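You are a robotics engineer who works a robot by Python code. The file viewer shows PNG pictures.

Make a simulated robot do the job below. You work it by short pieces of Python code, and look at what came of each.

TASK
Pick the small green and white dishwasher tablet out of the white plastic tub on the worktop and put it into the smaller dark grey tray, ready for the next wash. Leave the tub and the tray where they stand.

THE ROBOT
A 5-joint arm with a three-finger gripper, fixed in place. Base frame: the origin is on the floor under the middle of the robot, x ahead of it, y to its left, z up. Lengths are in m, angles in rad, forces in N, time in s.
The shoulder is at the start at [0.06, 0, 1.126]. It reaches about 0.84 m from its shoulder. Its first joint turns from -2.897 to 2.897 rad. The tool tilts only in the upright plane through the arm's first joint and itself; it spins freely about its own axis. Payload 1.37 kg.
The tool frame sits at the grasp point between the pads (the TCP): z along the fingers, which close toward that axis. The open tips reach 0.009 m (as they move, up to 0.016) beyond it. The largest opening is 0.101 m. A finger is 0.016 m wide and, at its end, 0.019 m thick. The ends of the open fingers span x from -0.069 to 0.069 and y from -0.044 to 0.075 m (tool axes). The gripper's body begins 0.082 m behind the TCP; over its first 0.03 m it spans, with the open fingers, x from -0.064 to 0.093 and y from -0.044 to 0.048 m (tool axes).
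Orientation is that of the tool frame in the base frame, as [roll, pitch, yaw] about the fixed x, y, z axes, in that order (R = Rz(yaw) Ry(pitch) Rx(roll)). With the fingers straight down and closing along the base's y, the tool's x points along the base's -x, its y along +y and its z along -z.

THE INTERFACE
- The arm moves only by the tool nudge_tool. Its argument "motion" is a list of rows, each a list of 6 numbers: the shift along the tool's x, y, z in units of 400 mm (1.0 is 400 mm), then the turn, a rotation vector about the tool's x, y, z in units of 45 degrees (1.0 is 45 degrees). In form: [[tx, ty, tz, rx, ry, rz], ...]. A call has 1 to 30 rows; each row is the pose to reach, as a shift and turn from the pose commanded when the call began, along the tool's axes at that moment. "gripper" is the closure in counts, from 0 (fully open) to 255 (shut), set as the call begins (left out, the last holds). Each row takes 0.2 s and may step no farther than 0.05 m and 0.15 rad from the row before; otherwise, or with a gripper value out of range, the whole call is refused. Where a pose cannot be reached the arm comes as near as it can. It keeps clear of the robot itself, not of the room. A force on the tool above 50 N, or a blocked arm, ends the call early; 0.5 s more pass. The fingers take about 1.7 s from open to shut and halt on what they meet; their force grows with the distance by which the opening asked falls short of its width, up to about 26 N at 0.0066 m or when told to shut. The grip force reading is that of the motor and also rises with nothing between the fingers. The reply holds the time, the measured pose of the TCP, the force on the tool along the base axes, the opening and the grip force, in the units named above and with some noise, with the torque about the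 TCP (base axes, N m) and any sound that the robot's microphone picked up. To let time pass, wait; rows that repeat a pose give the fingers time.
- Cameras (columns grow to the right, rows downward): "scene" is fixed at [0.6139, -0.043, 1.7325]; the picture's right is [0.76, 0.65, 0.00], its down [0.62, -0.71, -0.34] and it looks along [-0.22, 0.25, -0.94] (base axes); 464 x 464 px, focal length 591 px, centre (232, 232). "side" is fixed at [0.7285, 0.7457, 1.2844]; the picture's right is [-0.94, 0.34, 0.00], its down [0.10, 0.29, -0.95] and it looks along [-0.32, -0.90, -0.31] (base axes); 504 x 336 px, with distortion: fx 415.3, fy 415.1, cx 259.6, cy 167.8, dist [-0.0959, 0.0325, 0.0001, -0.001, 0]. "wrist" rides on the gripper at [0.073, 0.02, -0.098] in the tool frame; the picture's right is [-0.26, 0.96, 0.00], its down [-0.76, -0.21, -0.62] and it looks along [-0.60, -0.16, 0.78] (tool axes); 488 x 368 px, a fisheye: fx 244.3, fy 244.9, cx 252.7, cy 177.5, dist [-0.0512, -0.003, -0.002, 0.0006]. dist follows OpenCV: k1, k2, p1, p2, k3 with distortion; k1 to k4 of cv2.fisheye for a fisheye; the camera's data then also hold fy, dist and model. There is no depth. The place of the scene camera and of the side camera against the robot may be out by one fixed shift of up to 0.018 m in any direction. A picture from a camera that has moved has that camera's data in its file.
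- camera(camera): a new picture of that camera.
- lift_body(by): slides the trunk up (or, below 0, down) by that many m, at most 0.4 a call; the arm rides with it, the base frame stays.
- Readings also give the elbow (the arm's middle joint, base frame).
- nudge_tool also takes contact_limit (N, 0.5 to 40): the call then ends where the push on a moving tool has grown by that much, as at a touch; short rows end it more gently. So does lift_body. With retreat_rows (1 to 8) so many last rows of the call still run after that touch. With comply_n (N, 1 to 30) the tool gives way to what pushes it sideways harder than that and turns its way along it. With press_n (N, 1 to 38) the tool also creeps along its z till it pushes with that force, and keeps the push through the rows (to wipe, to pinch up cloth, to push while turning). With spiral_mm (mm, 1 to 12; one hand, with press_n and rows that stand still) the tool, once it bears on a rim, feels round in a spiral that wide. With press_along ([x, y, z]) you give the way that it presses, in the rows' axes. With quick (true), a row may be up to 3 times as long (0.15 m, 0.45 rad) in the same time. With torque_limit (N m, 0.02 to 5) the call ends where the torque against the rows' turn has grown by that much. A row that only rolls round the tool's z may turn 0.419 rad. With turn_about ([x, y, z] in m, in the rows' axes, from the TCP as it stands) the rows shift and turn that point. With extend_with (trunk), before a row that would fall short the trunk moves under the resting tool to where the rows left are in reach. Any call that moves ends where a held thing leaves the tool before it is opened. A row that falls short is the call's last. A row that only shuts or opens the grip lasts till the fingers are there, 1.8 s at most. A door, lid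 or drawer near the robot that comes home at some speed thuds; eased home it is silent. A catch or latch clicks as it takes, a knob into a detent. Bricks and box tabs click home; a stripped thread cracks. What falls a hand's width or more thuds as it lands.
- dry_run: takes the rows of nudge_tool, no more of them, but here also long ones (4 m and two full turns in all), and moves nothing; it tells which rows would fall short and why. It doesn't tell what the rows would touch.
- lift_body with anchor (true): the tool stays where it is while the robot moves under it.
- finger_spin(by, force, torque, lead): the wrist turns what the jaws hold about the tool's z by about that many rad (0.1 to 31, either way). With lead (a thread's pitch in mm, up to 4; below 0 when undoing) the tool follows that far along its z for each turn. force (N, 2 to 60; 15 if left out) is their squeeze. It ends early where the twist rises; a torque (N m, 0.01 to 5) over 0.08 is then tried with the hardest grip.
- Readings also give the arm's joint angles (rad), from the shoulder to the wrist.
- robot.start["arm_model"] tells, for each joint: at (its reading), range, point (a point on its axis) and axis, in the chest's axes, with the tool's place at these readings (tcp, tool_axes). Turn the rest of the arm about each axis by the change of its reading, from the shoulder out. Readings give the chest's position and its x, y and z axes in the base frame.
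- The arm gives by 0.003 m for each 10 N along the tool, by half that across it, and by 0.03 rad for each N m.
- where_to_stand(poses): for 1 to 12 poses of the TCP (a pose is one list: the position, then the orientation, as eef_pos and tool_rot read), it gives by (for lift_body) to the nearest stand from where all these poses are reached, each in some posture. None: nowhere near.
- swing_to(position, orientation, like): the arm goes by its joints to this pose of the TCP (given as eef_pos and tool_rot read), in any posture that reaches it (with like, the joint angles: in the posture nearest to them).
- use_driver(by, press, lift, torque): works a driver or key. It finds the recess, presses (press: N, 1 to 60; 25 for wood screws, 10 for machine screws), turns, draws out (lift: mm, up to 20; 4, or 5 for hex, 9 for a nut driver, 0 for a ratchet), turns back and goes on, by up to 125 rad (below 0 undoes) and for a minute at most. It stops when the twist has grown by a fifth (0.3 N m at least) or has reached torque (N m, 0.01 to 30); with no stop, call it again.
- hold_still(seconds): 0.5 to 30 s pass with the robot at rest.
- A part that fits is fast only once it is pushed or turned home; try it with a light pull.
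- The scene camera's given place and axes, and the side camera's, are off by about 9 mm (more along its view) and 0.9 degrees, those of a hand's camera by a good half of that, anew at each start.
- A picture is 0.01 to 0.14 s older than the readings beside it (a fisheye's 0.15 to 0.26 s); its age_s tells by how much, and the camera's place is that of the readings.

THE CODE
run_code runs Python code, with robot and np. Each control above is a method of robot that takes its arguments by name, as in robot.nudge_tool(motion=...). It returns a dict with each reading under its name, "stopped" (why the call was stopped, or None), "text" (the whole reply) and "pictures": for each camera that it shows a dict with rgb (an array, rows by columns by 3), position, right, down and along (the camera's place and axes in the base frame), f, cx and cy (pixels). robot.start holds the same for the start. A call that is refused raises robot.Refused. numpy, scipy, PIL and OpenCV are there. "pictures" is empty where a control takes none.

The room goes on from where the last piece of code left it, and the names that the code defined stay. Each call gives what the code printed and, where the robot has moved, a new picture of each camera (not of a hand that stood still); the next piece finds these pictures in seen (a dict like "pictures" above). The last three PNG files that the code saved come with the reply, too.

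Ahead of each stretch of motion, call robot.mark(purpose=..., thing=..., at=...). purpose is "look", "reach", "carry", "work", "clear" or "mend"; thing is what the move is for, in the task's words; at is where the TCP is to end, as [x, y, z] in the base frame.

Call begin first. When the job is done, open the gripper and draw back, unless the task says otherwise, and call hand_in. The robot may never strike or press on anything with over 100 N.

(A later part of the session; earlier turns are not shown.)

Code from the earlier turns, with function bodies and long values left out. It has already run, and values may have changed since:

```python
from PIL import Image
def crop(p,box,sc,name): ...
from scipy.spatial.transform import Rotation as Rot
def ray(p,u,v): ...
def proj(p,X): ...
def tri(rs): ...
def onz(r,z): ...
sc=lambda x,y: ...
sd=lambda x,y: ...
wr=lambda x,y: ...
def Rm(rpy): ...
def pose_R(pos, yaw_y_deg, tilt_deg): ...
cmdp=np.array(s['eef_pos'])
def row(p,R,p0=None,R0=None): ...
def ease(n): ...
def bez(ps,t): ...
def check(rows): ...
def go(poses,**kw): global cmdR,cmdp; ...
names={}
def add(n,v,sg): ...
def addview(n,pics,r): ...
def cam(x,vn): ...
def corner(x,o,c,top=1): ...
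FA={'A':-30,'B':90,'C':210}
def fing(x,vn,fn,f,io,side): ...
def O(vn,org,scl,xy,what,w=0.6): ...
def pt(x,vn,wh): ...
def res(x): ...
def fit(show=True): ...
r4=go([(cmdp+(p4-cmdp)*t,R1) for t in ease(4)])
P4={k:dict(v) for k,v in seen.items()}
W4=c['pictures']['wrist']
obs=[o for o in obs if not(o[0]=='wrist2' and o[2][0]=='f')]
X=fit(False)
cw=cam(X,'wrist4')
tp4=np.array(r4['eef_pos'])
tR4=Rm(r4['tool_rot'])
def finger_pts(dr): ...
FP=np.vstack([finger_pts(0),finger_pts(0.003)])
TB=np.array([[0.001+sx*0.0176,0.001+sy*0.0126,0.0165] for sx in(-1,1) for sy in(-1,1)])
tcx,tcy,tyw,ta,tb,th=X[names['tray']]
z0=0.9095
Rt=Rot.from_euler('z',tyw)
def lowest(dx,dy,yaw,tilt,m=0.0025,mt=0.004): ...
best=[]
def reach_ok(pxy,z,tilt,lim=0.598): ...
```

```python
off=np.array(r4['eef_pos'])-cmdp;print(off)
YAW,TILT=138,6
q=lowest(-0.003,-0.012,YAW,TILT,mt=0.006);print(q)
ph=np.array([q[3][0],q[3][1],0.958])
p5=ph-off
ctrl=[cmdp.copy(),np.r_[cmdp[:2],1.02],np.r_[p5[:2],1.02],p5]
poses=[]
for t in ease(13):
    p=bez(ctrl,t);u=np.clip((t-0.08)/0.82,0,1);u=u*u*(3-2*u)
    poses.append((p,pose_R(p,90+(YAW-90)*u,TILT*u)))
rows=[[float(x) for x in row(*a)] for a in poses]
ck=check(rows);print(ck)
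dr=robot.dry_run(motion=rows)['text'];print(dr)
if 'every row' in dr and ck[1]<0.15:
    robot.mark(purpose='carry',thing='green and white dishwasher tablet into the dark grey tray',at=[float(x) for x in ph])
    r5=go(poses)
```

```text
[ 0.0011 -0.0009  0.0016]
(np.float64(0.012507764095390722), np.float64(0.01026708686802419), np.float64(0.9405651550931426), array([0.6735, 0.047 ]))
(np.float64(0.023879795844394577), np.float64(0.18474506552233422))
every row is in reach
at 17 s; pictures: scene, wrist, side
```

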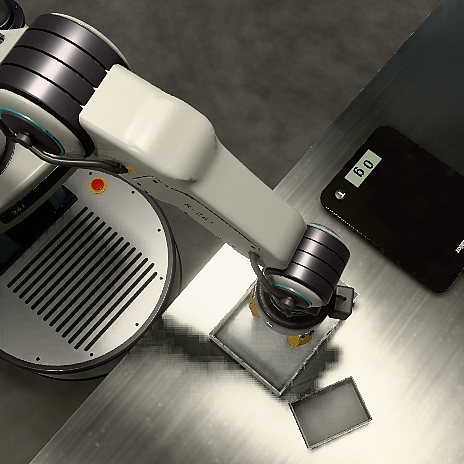

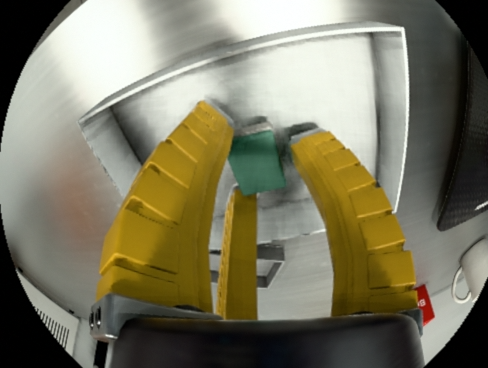

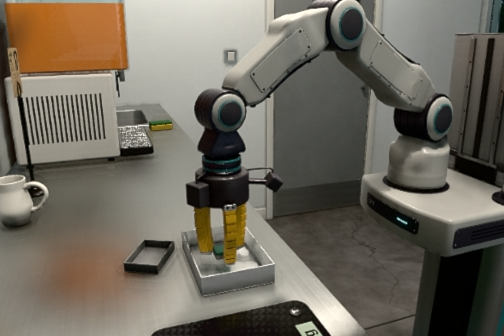

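```python
poses=[]
for t in ease(14):
    p=bez(ctrl,t);u=t
    poses.append((p,pose_R(p,90+(YAW-90)*u,TILT*u)))
rows=[[float(x) for x in row(*a)] for a in poses]
ck=check(rows);print(ck)
dr=robot.dry_run(motion=rows)['text'];print(dr)
if 'every row' in dr and ck[1]<0.15:
    robot.mark(purpose='carry',thing='green and white dishwasher tablet into the dark grey tray',at=[float(x) for x in ph])
    r5=go(poses)
```

```text
(np.float64(0.02205199122567648), np.float64(0.09398330386903739))
every row is in reach
clock: 22.8
eef_pos: [0.6746, 0.0469, 0.9573]
tool_rot: [-3.07, 0.074, -2.3]
wrist_force: [0.0, 0.6, 0.2]
wrist_torque: [0.0, -0.02, 0.04]
grip_width: 0.0363
grasp_force: 18.7
joint angles: [-0.073, 1.194, 0.0, 0.611, 0.0, 1.234, -0.763]
elbow: [0.3846, 0.0244, 1.2166]
joints allow a turn about the tool's z of: [3.665, -2.094]
trunk travel left (down, up): [-0.525, 0.065]
chest position: [0.0012, 0.0012, 1.1265]
chest axes: [[1.0, 0.0, -0.0006], [0.0, 1.0, -0.0008], [0.0006, 0.0008, 1.0]]
at 23 s; pictures: scene, wrist, side
```

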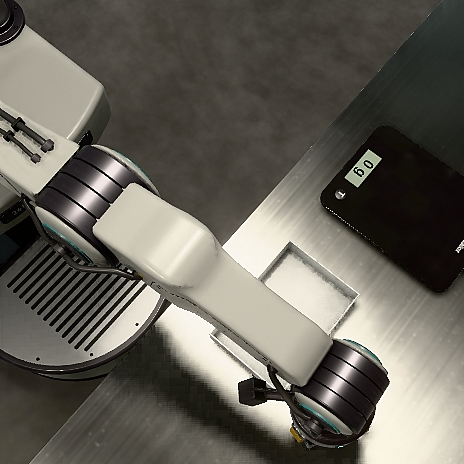

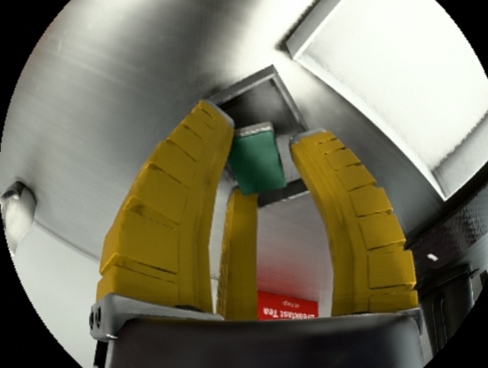

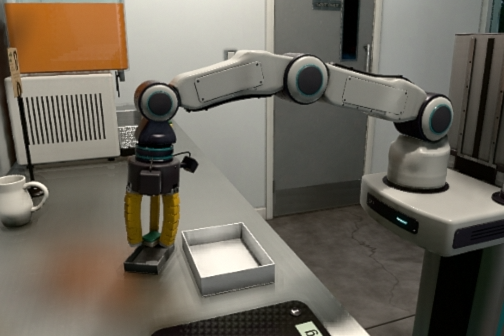

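```python
P5={k:dict(v) for k,v in seen.items()}
P5['wrist']=robot.camera(camera='wrist')['pictures']['wrist']
addview('5',P5,r5)
from PIL import ImageDraw
def overlay(vn,box,scl,name,extra=[]):
    c=cam(X,vn);im=Image.fromarray(c['rgb']).crop(box);im=im.resize((im.width*scl,im.height*scl),Image.BICUBIC);d=ImageDraw.Draw(im)
    cs=[corner(X,'tray',k,1) for k in('nL','fL','fR','nR','nL')]
    for a,b in zip(cs,cs[1:]):
        uv=(proj(c,np.linspace(a,b,12))-box[:2])*scl
        for u,v in uv: d.ellipse([u-2,v-2,u+2,v+2],fill=(255,0,0))
    for e in extra:
        u,v=(proj(c,e)[0]-box[:2])*scl; d.ellipse([u-3,v-3,u+3,v+3],fill=(0,0,255))
    im.save(name)
tp5=np.array(r5['eef_pos']);tR5=Rm(r5['tool_rot'])
ex=list(tp5+tR5.apply(TB))
for f,a in FA.items():
    a=np.radians(a);e=np.array([np.cos(a),np.sin(a),0]);t=np.array([-np.sin(a),np.cos(a),0])
    for w in(-.008,.008): ex.append(tp5+tR5.apply(e*0.041+t*w+[0,0,.016]))
overlay('wrist5',(190,50,340,220),6,'a.png')
overlay('side5',(110,205,195,285),12,'b.png',ex)
```

```text
at 25 s; pictures: a.png, b.png
```

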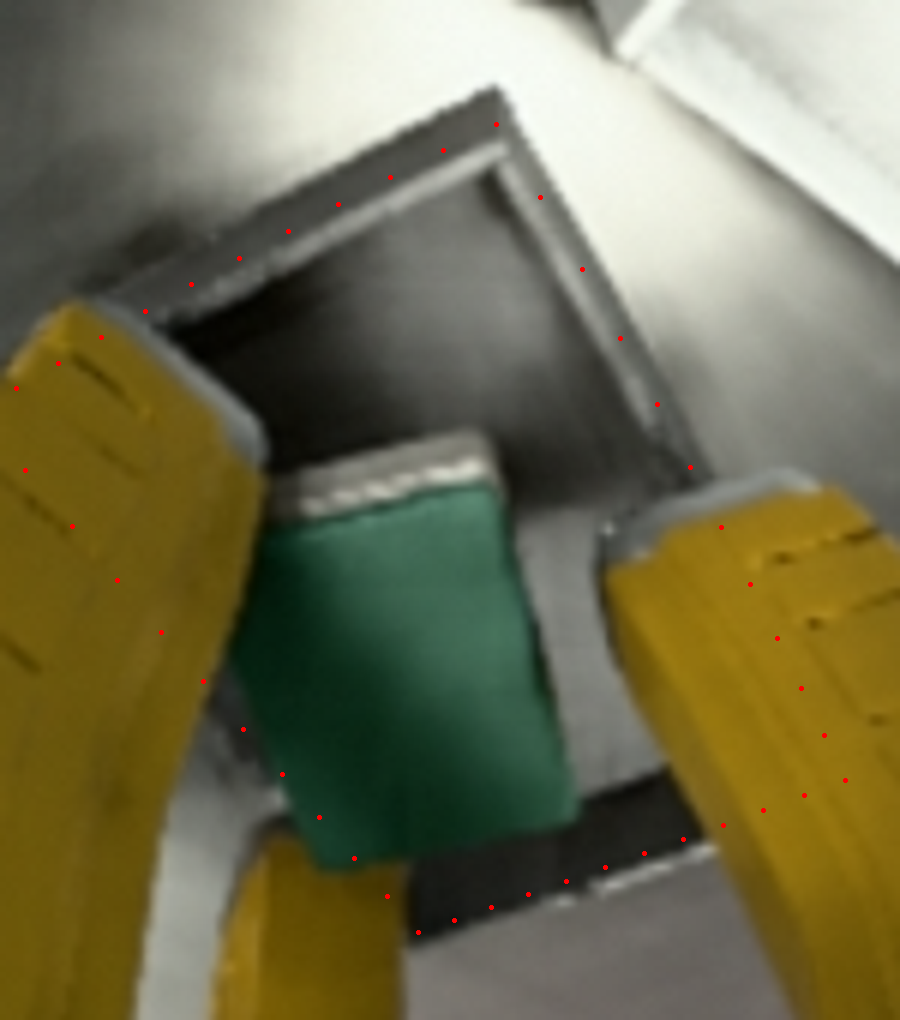

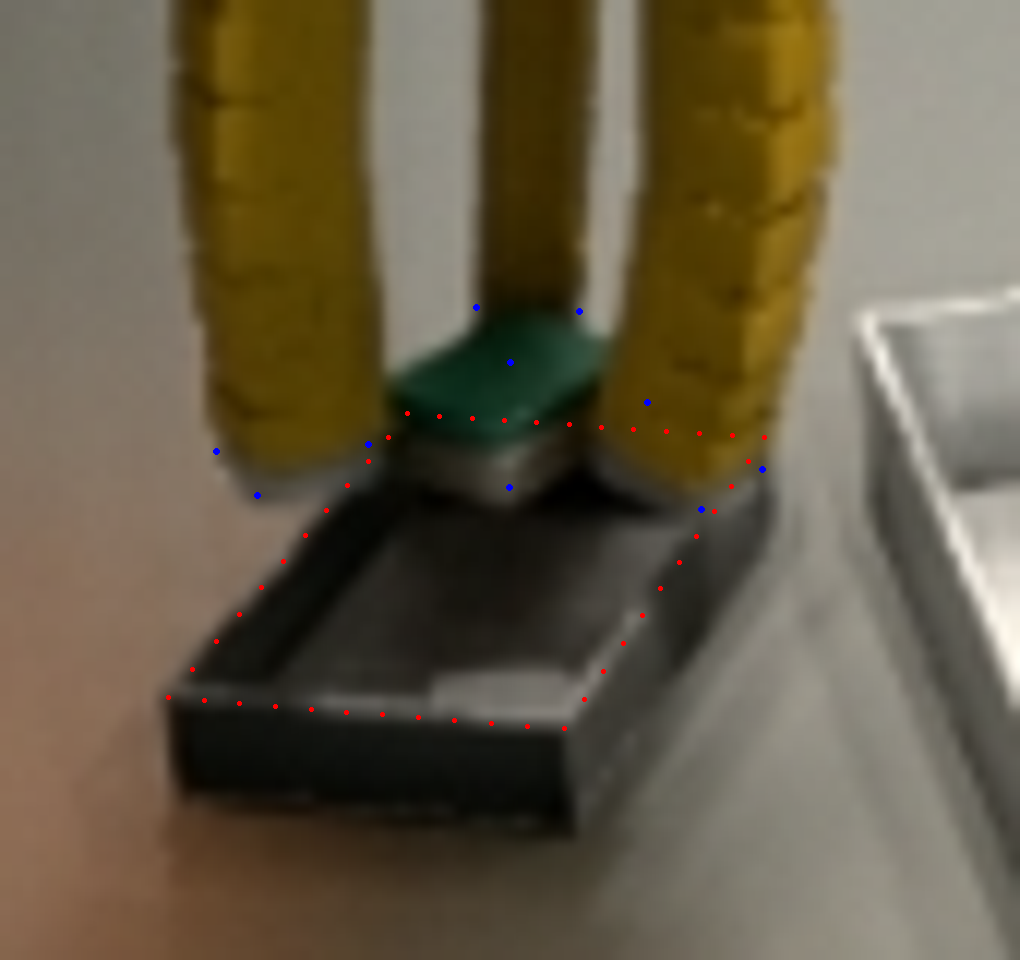

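```python
O('wrist5',(190,50),6,(505,143),('c','tray','nR',1),0.5);O('wrist5',(190,50),6,(495,85),('c','tray','nR',0),0.5);O('wrist5',(190,50),6,(411,948),('c','tray','fL',1),0.8)
O('side5',(110,205),12,(165,692),('c','tray','fL',1));O('side5',(110,205),12,(572,724),('c','tray','nL',1));O('side5',(110,205),12,(575,832),('c','tray','nL',0));O('side5',(110,205),12,(177,795),('c','tray','fL',0))
X=fit(False)
tcx,tcy,tyw,ta,tb,th=X[names['tray']];z0=X[names['z0']][0];Rt=Rot.from_euler('z',tyw)
print('now in tray frame',Rt.inv().apply(tp5-[tcx,tcy,0]))
for dx in(-0.004,-0.003,-0.002,-0.001):
  for dy in(-0.012,-0.009,-0.006):
    print(dx,dy,lowest(dx,dy,YAW,TILT,mt=0.005))
overlay('wrist5',(190,50,340,220),6,'a.png')
```

```text
scene [-0.0034 -0.0047 -0.0156 -0.0071  0.0003 -0.0074] +- [0.0046 0.0045 0.0022 0.0056 0.0056 0.0038]
side [-0.0073 -0.0036 -0.0005 -0.0121  0.0035 -0.0013] +- [0.0037 0.0021 0.0033 0.0044 0.0038 0.0049]
wrist [-0.0001 -0.0014  0.0016  0.0001  0.0018  0.0039] +- [0.0005 0.0003 0.0014 0.0022 0.0018 0.0025]
z0 [0.9086] +- [0.0014]
tub [0.5597 0.1203 0.005  0.119  0.1693 0.0341] +- [0.0005 0.0004 0.0036 0.0006 0.0008 0.0007]
tab [0.5596 0.1197 0.0031 0.0353 0.0252 0.0138] +- [0.0004 0.0003 0.007  0.0004 0.0003 0.0005]
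tray [ 0.6821  0.0569 -0.4704  0.0593  0.0885  0.0162] +- [0.0006 0.0004 0.006  0.0006 0.0006 0.0006]
f0 [ 0.0587  0.0057  0.0779 -0.0038] +- [0.0008 0.0016 0.0006 0.0015]
f1 [0.0325 0.0107 0.0533 0.0107] +- [0.0005 0.0015 0.0006 0.0015]
fw [0.0079 0.0066] +- [0.0004 0.0003]
f2 [0.027  0.011  0.0471 0.0124] +- [0.003  0.003  0.0017 0.002 ]
f4 [0.0206 0.01   0.0418 0.0131] +- [0.0006 0.0016 0.0006 0.0015]
now in tray frame [-0.0022 -0.0123  0.9573]
-0.004 -0.012 (np.float64(0.013797274635350907), np.float64(0.011556061841648617), np.float64(0.9409589433677581), array([0.6731, 0.048 ]))
-0.004 -0.009 (np.float64(0.014572873701195662), np.float64(0.012330393855973279), np.float64(0.9417345248336106), array([0.6745, 0.0507]))
-0.004 -0.006 (np.float64(0.015578187072051752), np.float64(0.01333448495417853), np.float64(0.9427398181698181), array([0.6758, 0.0534]))
-0.003 -0.012 (np.float64(0.013794407054076417), np.float64(0.011553457918872528), np.float64(0.9409560790698231), array([0.674 , 0.0476]))
-0.003 -0.009 (np.float64(0.01456990518142331), np.float64(0.012327682187872462), np.float64(0.9417315601328191), array([0.6754, 0.0502]))
-0.003 -0.006 (np.float64(0.01557488710366864), np.float64(0.013331434978074775), np.float64(0.9427365225573063), array([0.6767, 0.0529]))
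-0.002 -0.012 (np.float64(0.01395710683870636), np.float64(0.011716422236770758), np.float64(0.9411187820229124), array([0.6749, 0.0471]))
-0.002 -0.009 (np.float64(0.01456694355528101), np.float64(0.012324978325096195), np.float64(0.9417286022084664), array([0.6763, 0.0498]))
-0.002 -0.006 (np.float64(0.015571594789646077), np.float64(0.01332839360464907), np.float64(0.942733234479682), array([0.6776, 0.0525]))
-0.001 -0.012 (np.float64(0.014214396197425478), np.float64(0.011973976992693378), np.float64(0.9413760744361181), array([0.6758, 0.0467]))
-0.001 -0.009 (np.float64(0.014563988805988708), np.float64(0.012322282239879504), np.float64(0.9417256510446876), array([0.6771, 0.0493]))
-0.001 -0.006 (np.float64(0.015568310111404077), np.float64(0.013325360804191057), np.float64(0.9427299539192873), array([0.6785, 0.052 ]))
at 25 s; pictures: a.png
```

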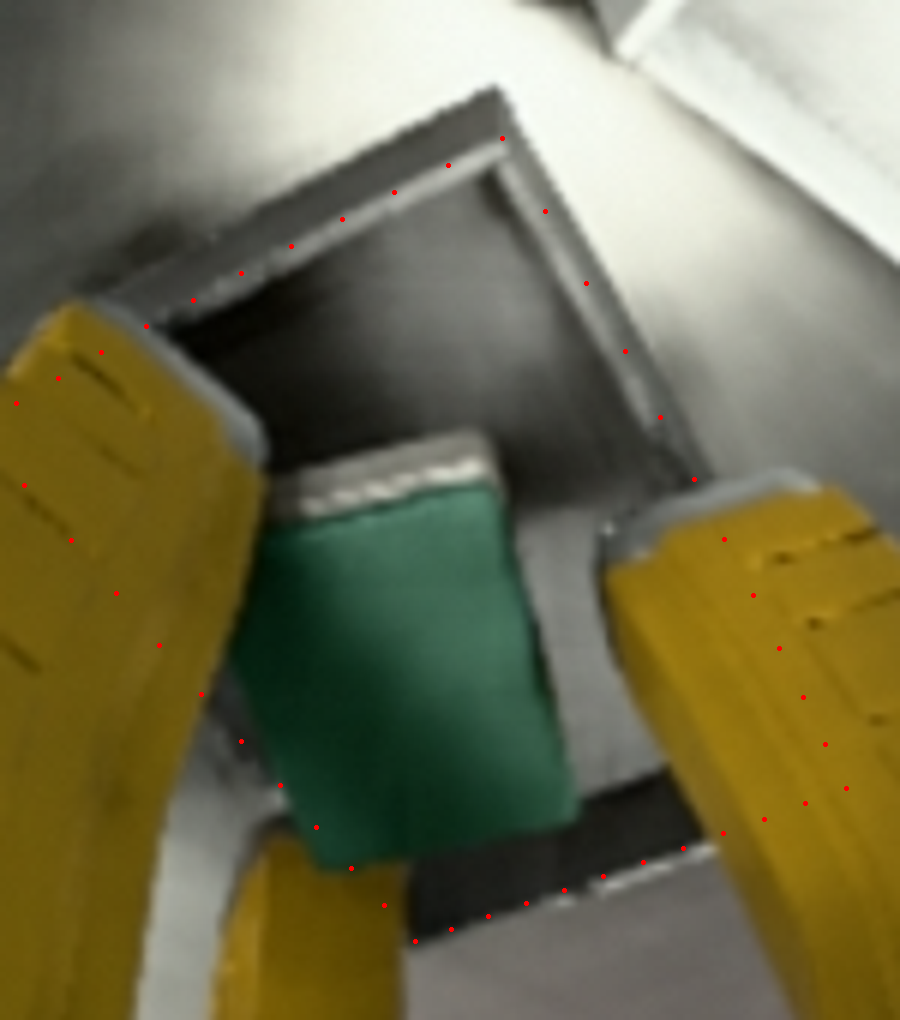

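```python
pr=np.r_[lowest(-0.002,-0.011,YAW,TILT,mt=0.005)[3],0.9435]
p6=cmdp+(pr-tp5)
robot.mark(purpose='carry',thing='green and white dishwasher tablet into the dark grey tray',at=[float(x) for x in pr])
a0=cmdp.copy()
r6=go([(a0+(p6-a0)*t,pose_R(a0+(p6-a0)*t,YAW,TILT)) for t in ease(5)],contact_limit=2.0)
print(r6['stopped'])
```

```text
clock: 26.7
eef_pos: [0.6736, 0.0477, 0.9456]
tool_rot: [-3.071, 0.074, -2.302]
wrist_force: [-0.4, 0.3, -0.5]
wrist_torque: [-0.02, 0.0, 0.03]
grip_width: 0.0363
grasp_force: 18.9
joint angles: [-0.077, 1.201, 0.0, 0.635, 0.0, 1.201, -0.761]
elbow: [0.383, 0.0251, 1.2171]
joints allow a turn about the tool's z of: [3.665, -2.094]
trunk travel left (down, up): [-0.525, 0.065]
chest position: [0.0012, 0.0012, 1.1265]
chest axes: [[1.0, 0.0, -0.0006], [0.0, 1.0, -0.0008], [0.0006, 0.0008, 1.0]]
stopped in row 5: the force on the tool changed by as much as was asked; the commanded pose now lies on the row's line, as far along as the tool got
stopped in row 5: the force on the tool changed by as much as was asked; the commanded pose now lies on the row's line, as far along as the tool got
at 27 s; pictures: scene, wrist, side
```

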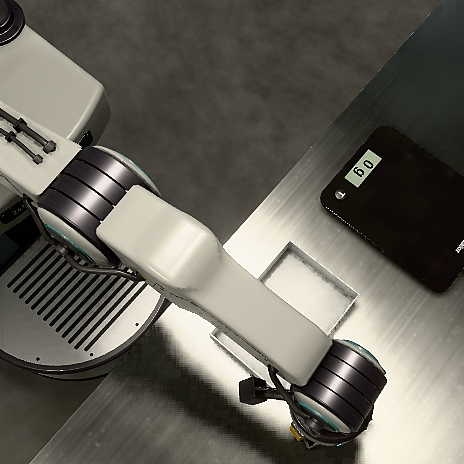

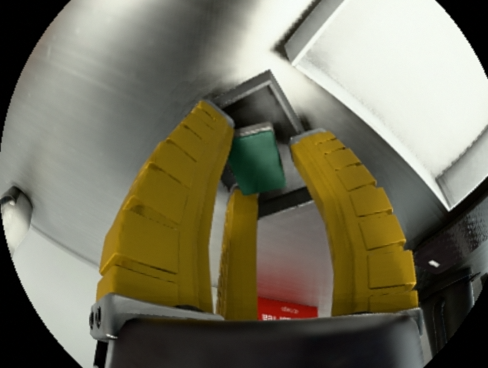

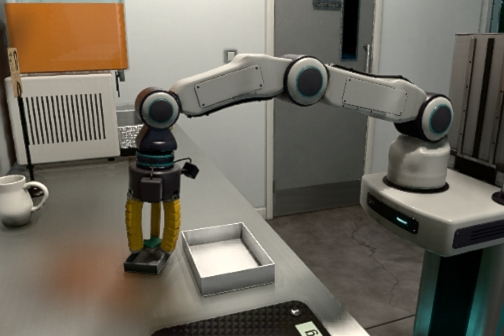

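```python
P6={k:dict(v) for k,v in seen.items()}
P6['wrist']=robot.camera(camera='wrist')['pictures']['wrist']
addview('6',P6,r6)
overlay('wrist6',(190,50,340,230),6,'a.png')
crop(P6['side'],(110,205,195,285),12,'b.png')
```

```text
at 29 s; pictures: a.png, b.png
```

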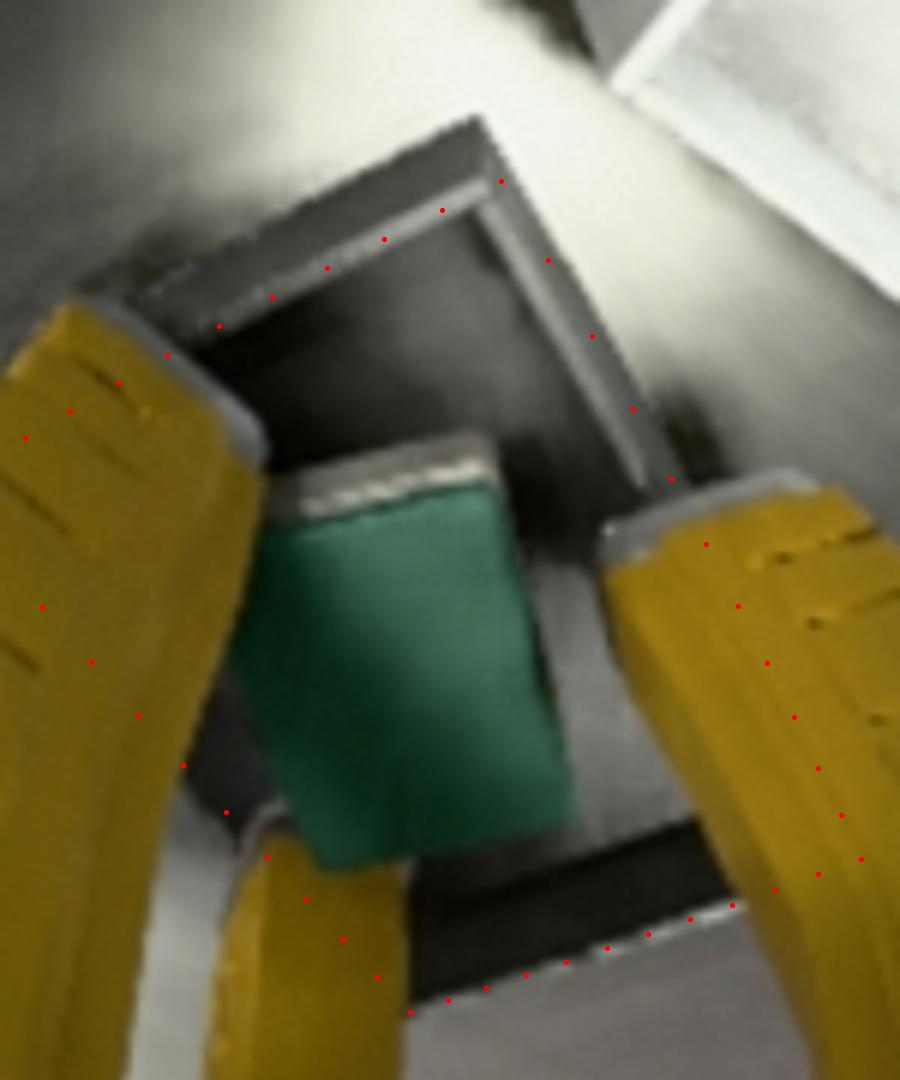

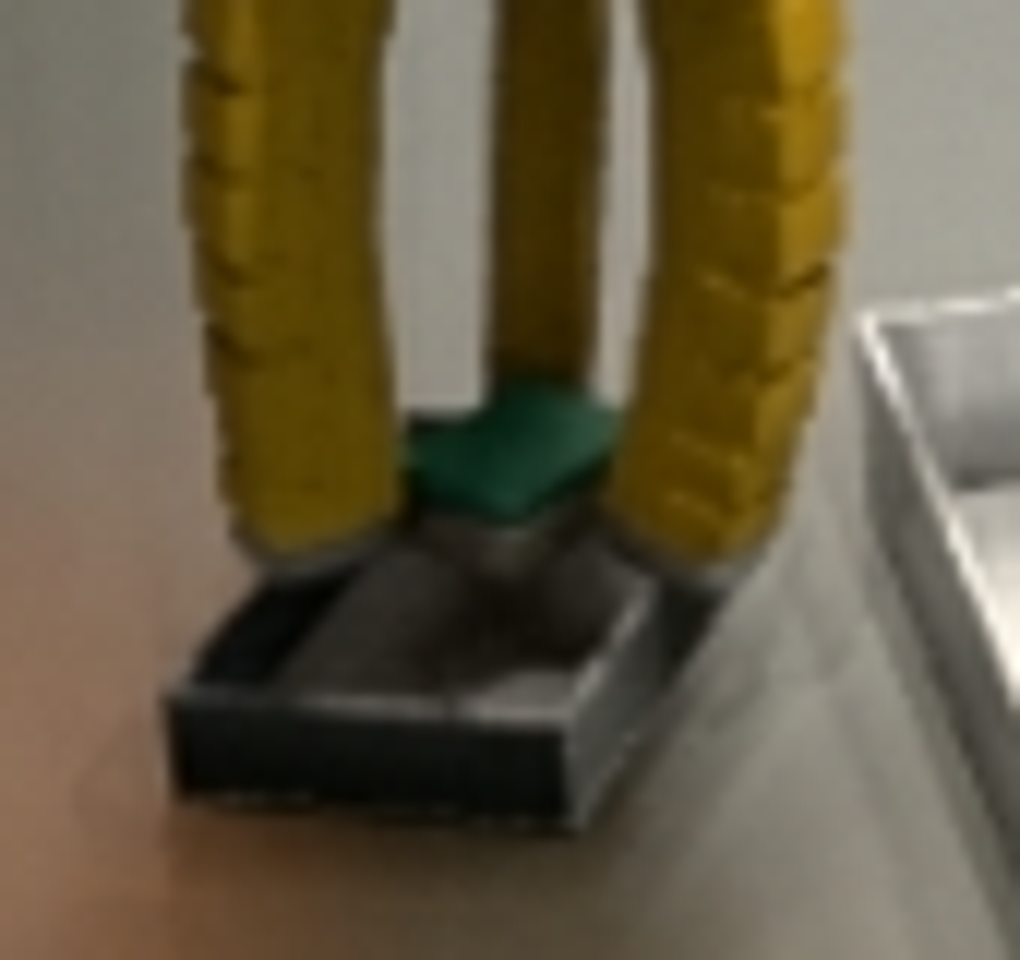

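```python
robot.mark(purpose='clear',thing='green and white dishwasher tablet',at=[float(x) for x in r6['eef_pos']])
r7=robot.nudge_tool(motion=[[0,0,0,0,0,0]]*3,gripper=140);print(r7['text'])
```

```text
clock: 30.1
eef_pos: [0.6739, 0.0472, 0.9456]
tool_rot: [-3.071, 0.074, -2.302]
wrist_force: [-0.8, -0.3, 0.8]
mean force: [0.29, -0.07, 0.77]
wrist_torque: [0.02, -0.01, 0.0]
grip_width: 0.0445
grasp_force: 3.1
joint angles: [-0.077, 1.204, 0.0, 0.627, 0.0, 1.206, -0.761]
elbow: [0.3856, 0.0247, 1.2145]
joints allow a turn about the tool's z of: [3.665, -2.094]
trunk travel left (down, up): [-0.525, 0.065]
chest position: [0.0011, 0.0012, 1.1265]
chest axes: [[1.0, 0.0, -0.0005], [0.0, 1.0, -0.0008], [0.0005, 0.0008, 1.0]]
at 30 s; pictures: scene, wrist, side
```

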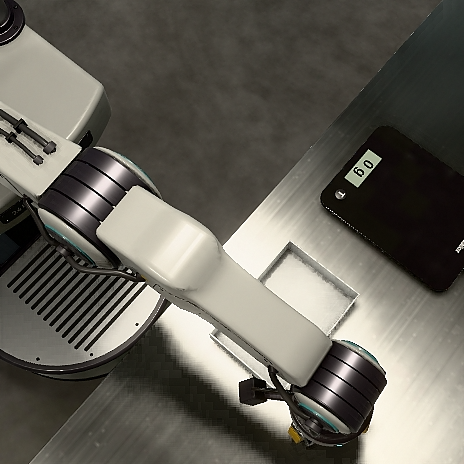

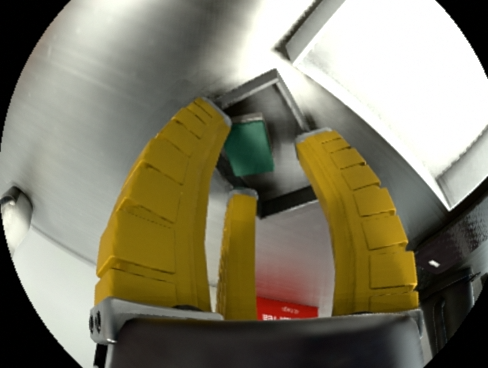

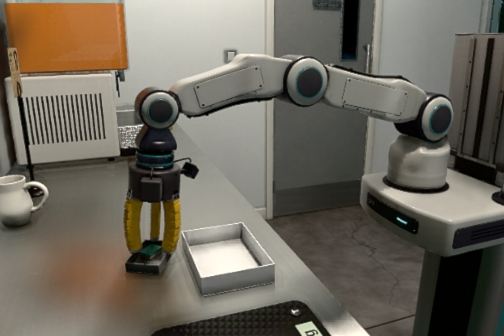

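```python
crop(robot.camera(camera='wrist')['pictures']['wrist'],(190,50,340,230),6,'a.png')
crop(robot.camera(camera='side')['pictures']['side'],(110,205,195,285),12,'b.png')
```

```text
at 30 s; pictures: a.png, b.png
```

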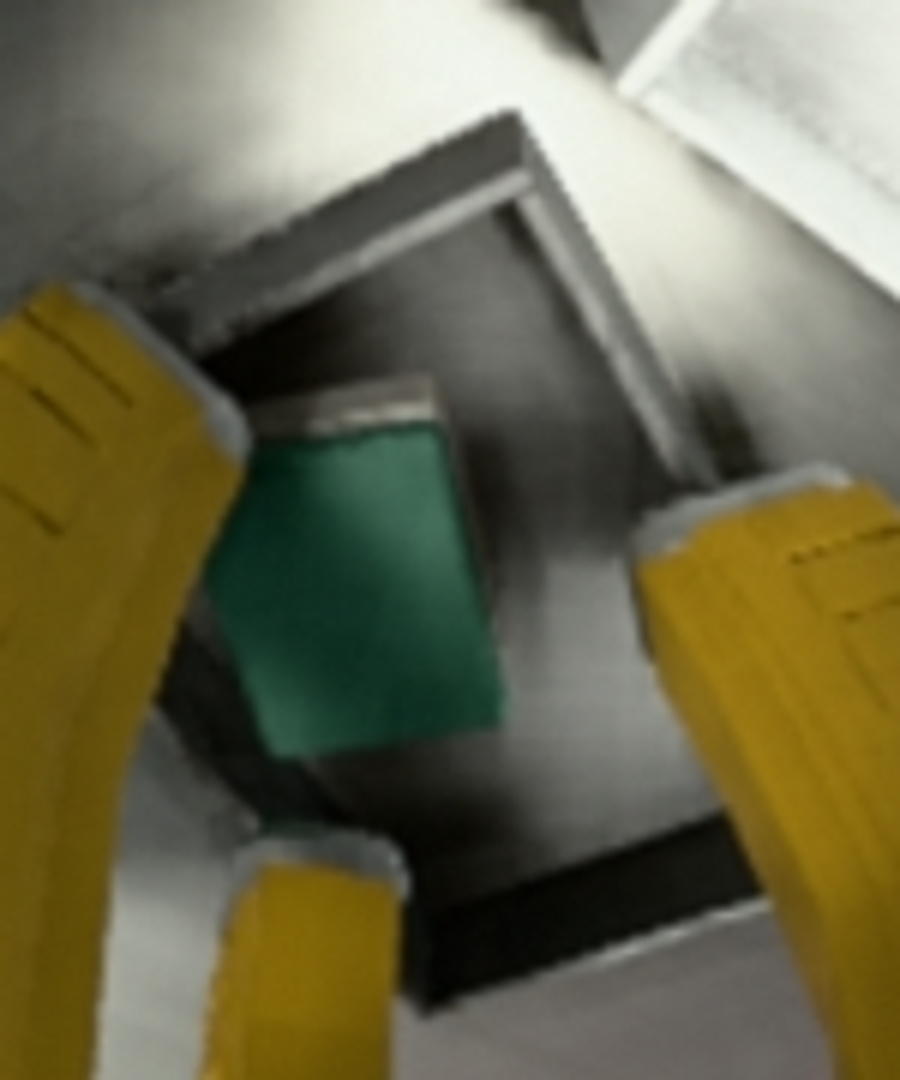

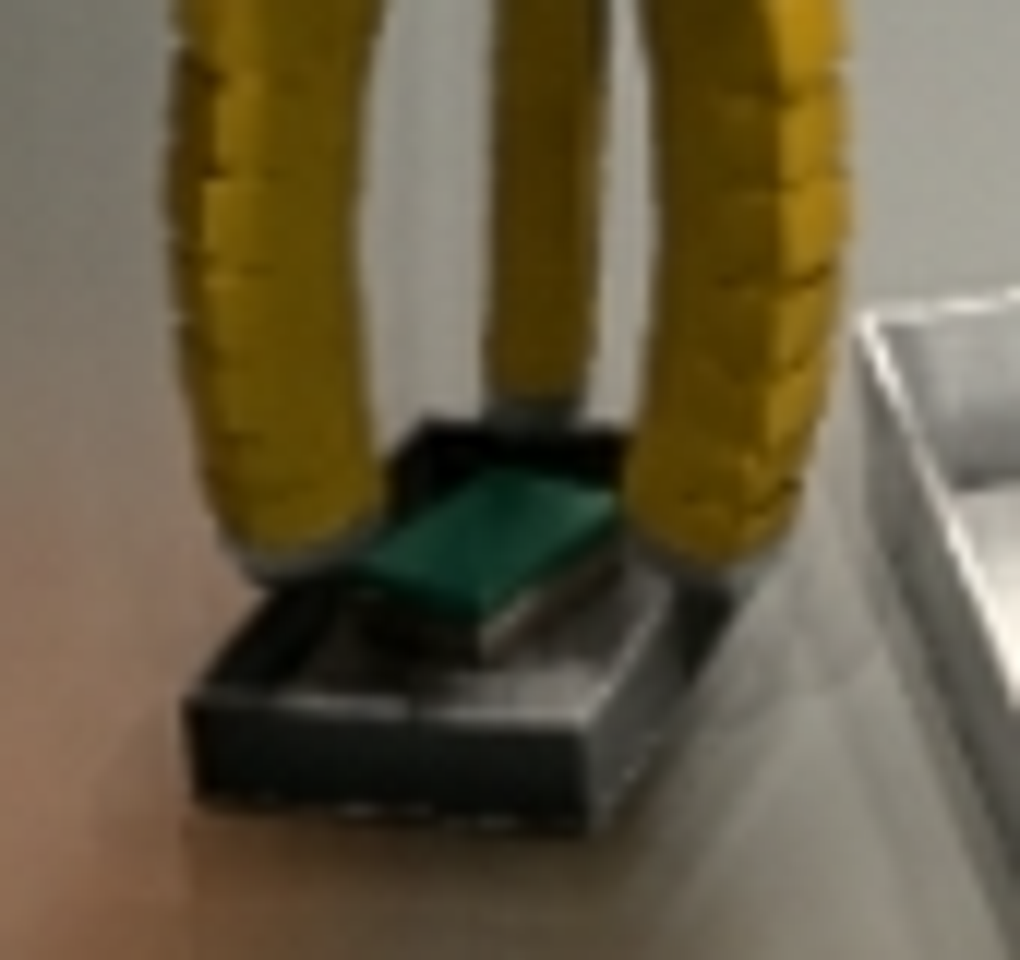

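```python
cmdp=np.array(r7['eef_pos'])-off*0; cmdR=pose_R(cmdp,YAW,TILT)
pe=np.array([0.57,0.085,1.10])
ctrl=[cmdp.copy(),cmdp+[-0.006,0,0.10],pe]
poses=[]
for t in ease(8):
    p=bez(ctrl,t);poses.append((p,pose_R(p,YAW,TILT*(1-t*t))))
rows=[[float(x) for x in row(*a)] for a in poses]
ck=check(rows);print(ck,[np.round(a[0],3) for a in poses[:3]])
dr=robot.dry_run(motion=rows)['text'];print(dr)
if 'every row' in dr and ck[0]<0.05:
    robot.mark(purpose='clear',thing='dark grey tray',at=[float(x) for x in pe])
    r8=go(poses,gripper=0)
```

```text
(np.float64(0.037303064586019584), np.float64(0.02625805197942824)) [array([0.673, 0.047, 0.953]), array([0.67 , 0.048, 0.974]), array([0.661, 0.051, 1.003])]
every row is in reach
clock: 32.7
eef_pos: [0.57, 0.0855, 1.0999]
tool_rot: [-3.141, -0.001, -2.306]
wrist_force: [-0.6, 1.1, 0.4]
wrist_torque: [-0.01, 0.02, 0.02]
grip_width: 0.0987
grasp_force: 0.0
joint angles: [-0.166, 0.731, 0.0, 1.044, 0.0, 1.365, -0.67]
elbow: [0.3084, 0.0406, 1.3544]
joints allow a turn about the tool's z of: [3.665, -2.269]
trunk travel left (down, up): [-0.525, 0.065]
chest position: [0.0008, 0.0014, 1.1265]
chest axes: [[1.0, 0.0, -0.0003], [0.0, 1.0, -0.0009], [0.0003, 0.0009, 1.0]]
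at 33 s; pictures: scene, wrist, side
```

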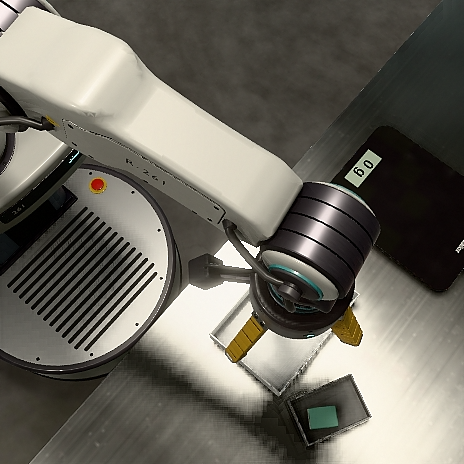

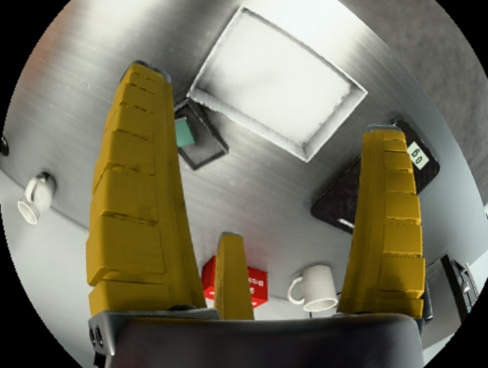

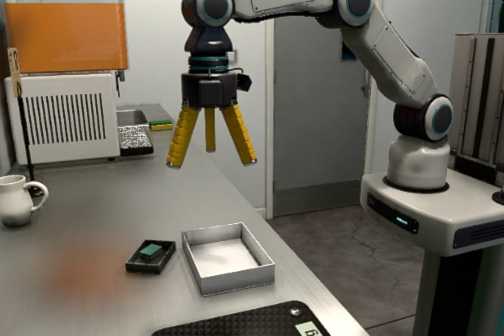

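```python
F={k:robot.camera(camera=k)['pictures'][k] for k in('scene','side','wrist')}
crop(F['scene'],(200,220,400,460),5,'a.png')
crop(F['side'],(110,210,290,310),6,'b.png')
crop(F['wrist'],(120,20,400,240),4,'c.png')
```

```text
at 33 s; pictures: a.png, b.png, c.png
```

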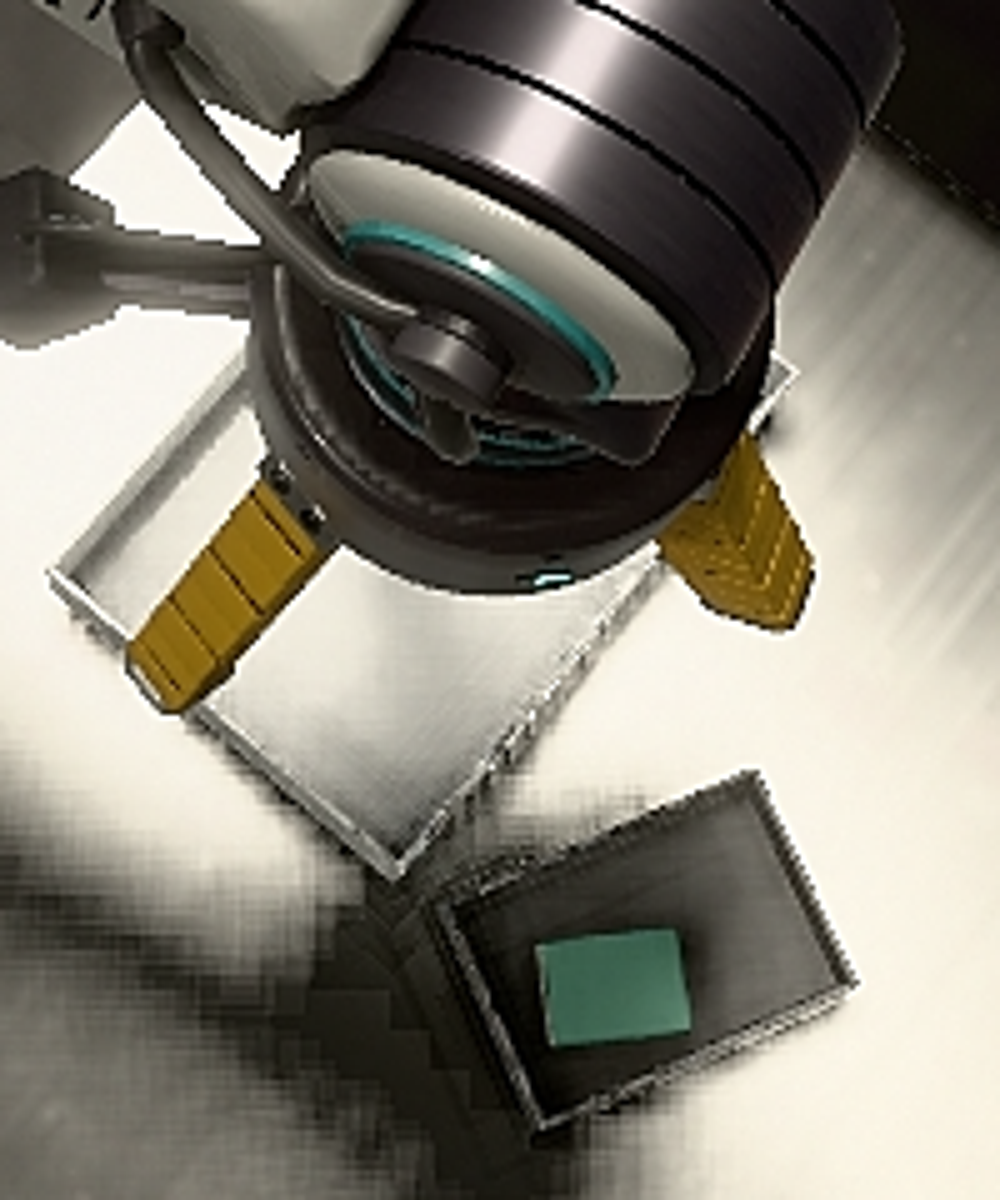

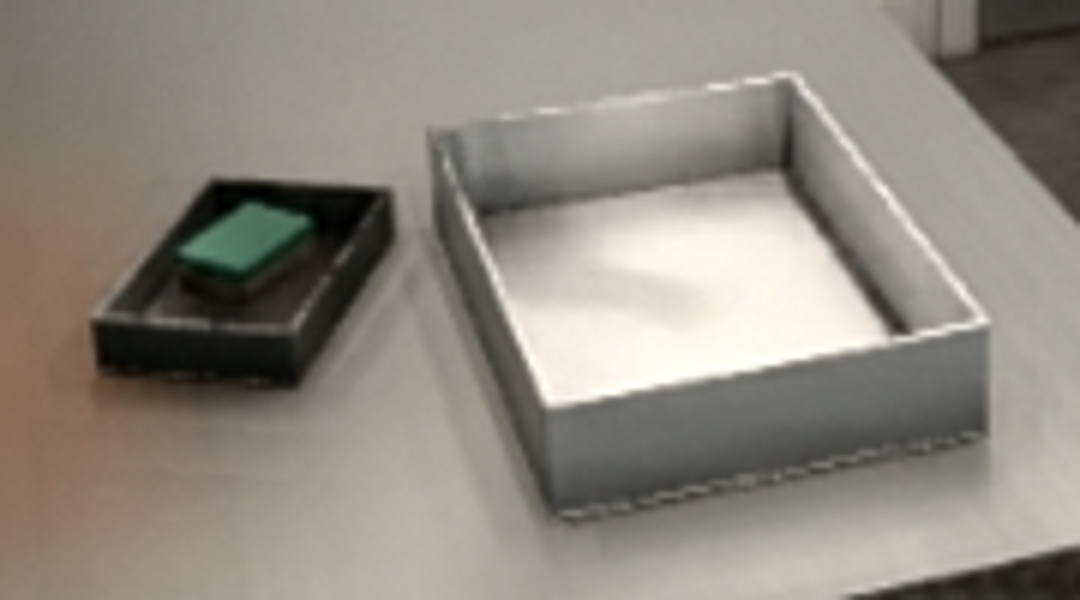

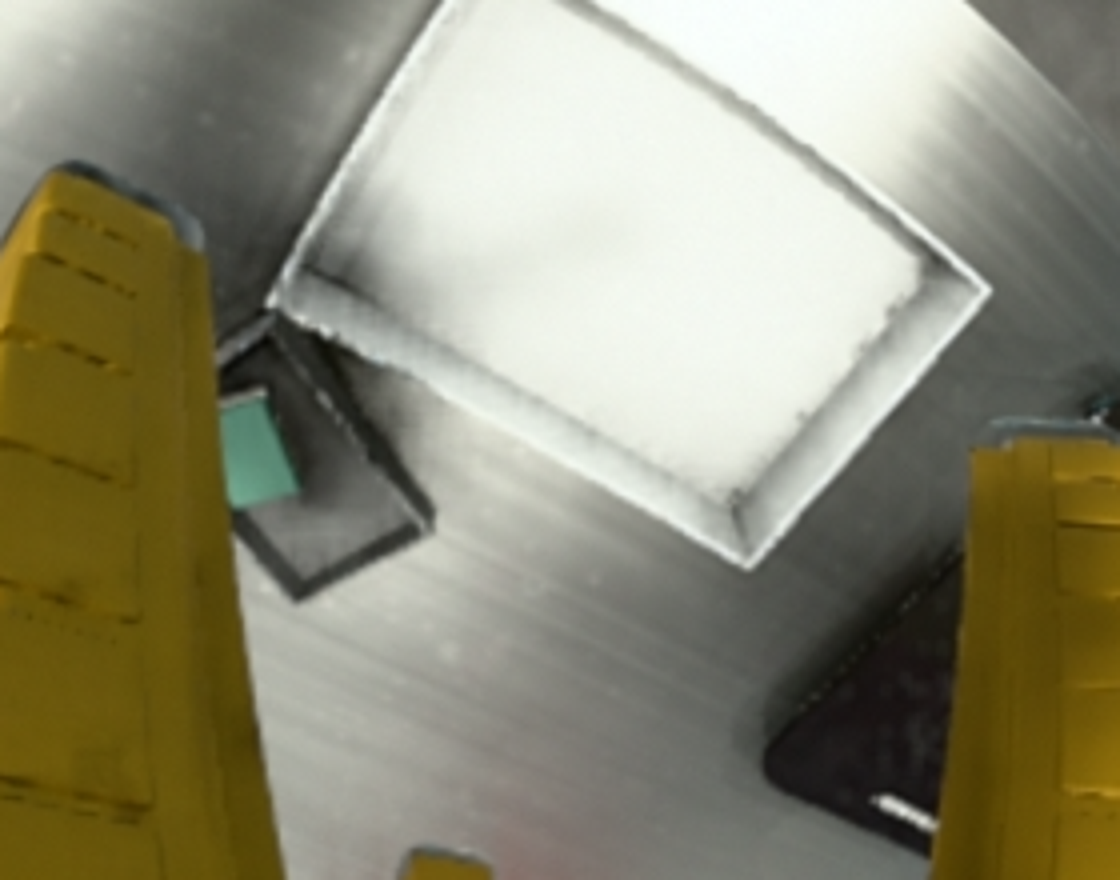

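Request:
hand_in()

```text
Handed in.
```

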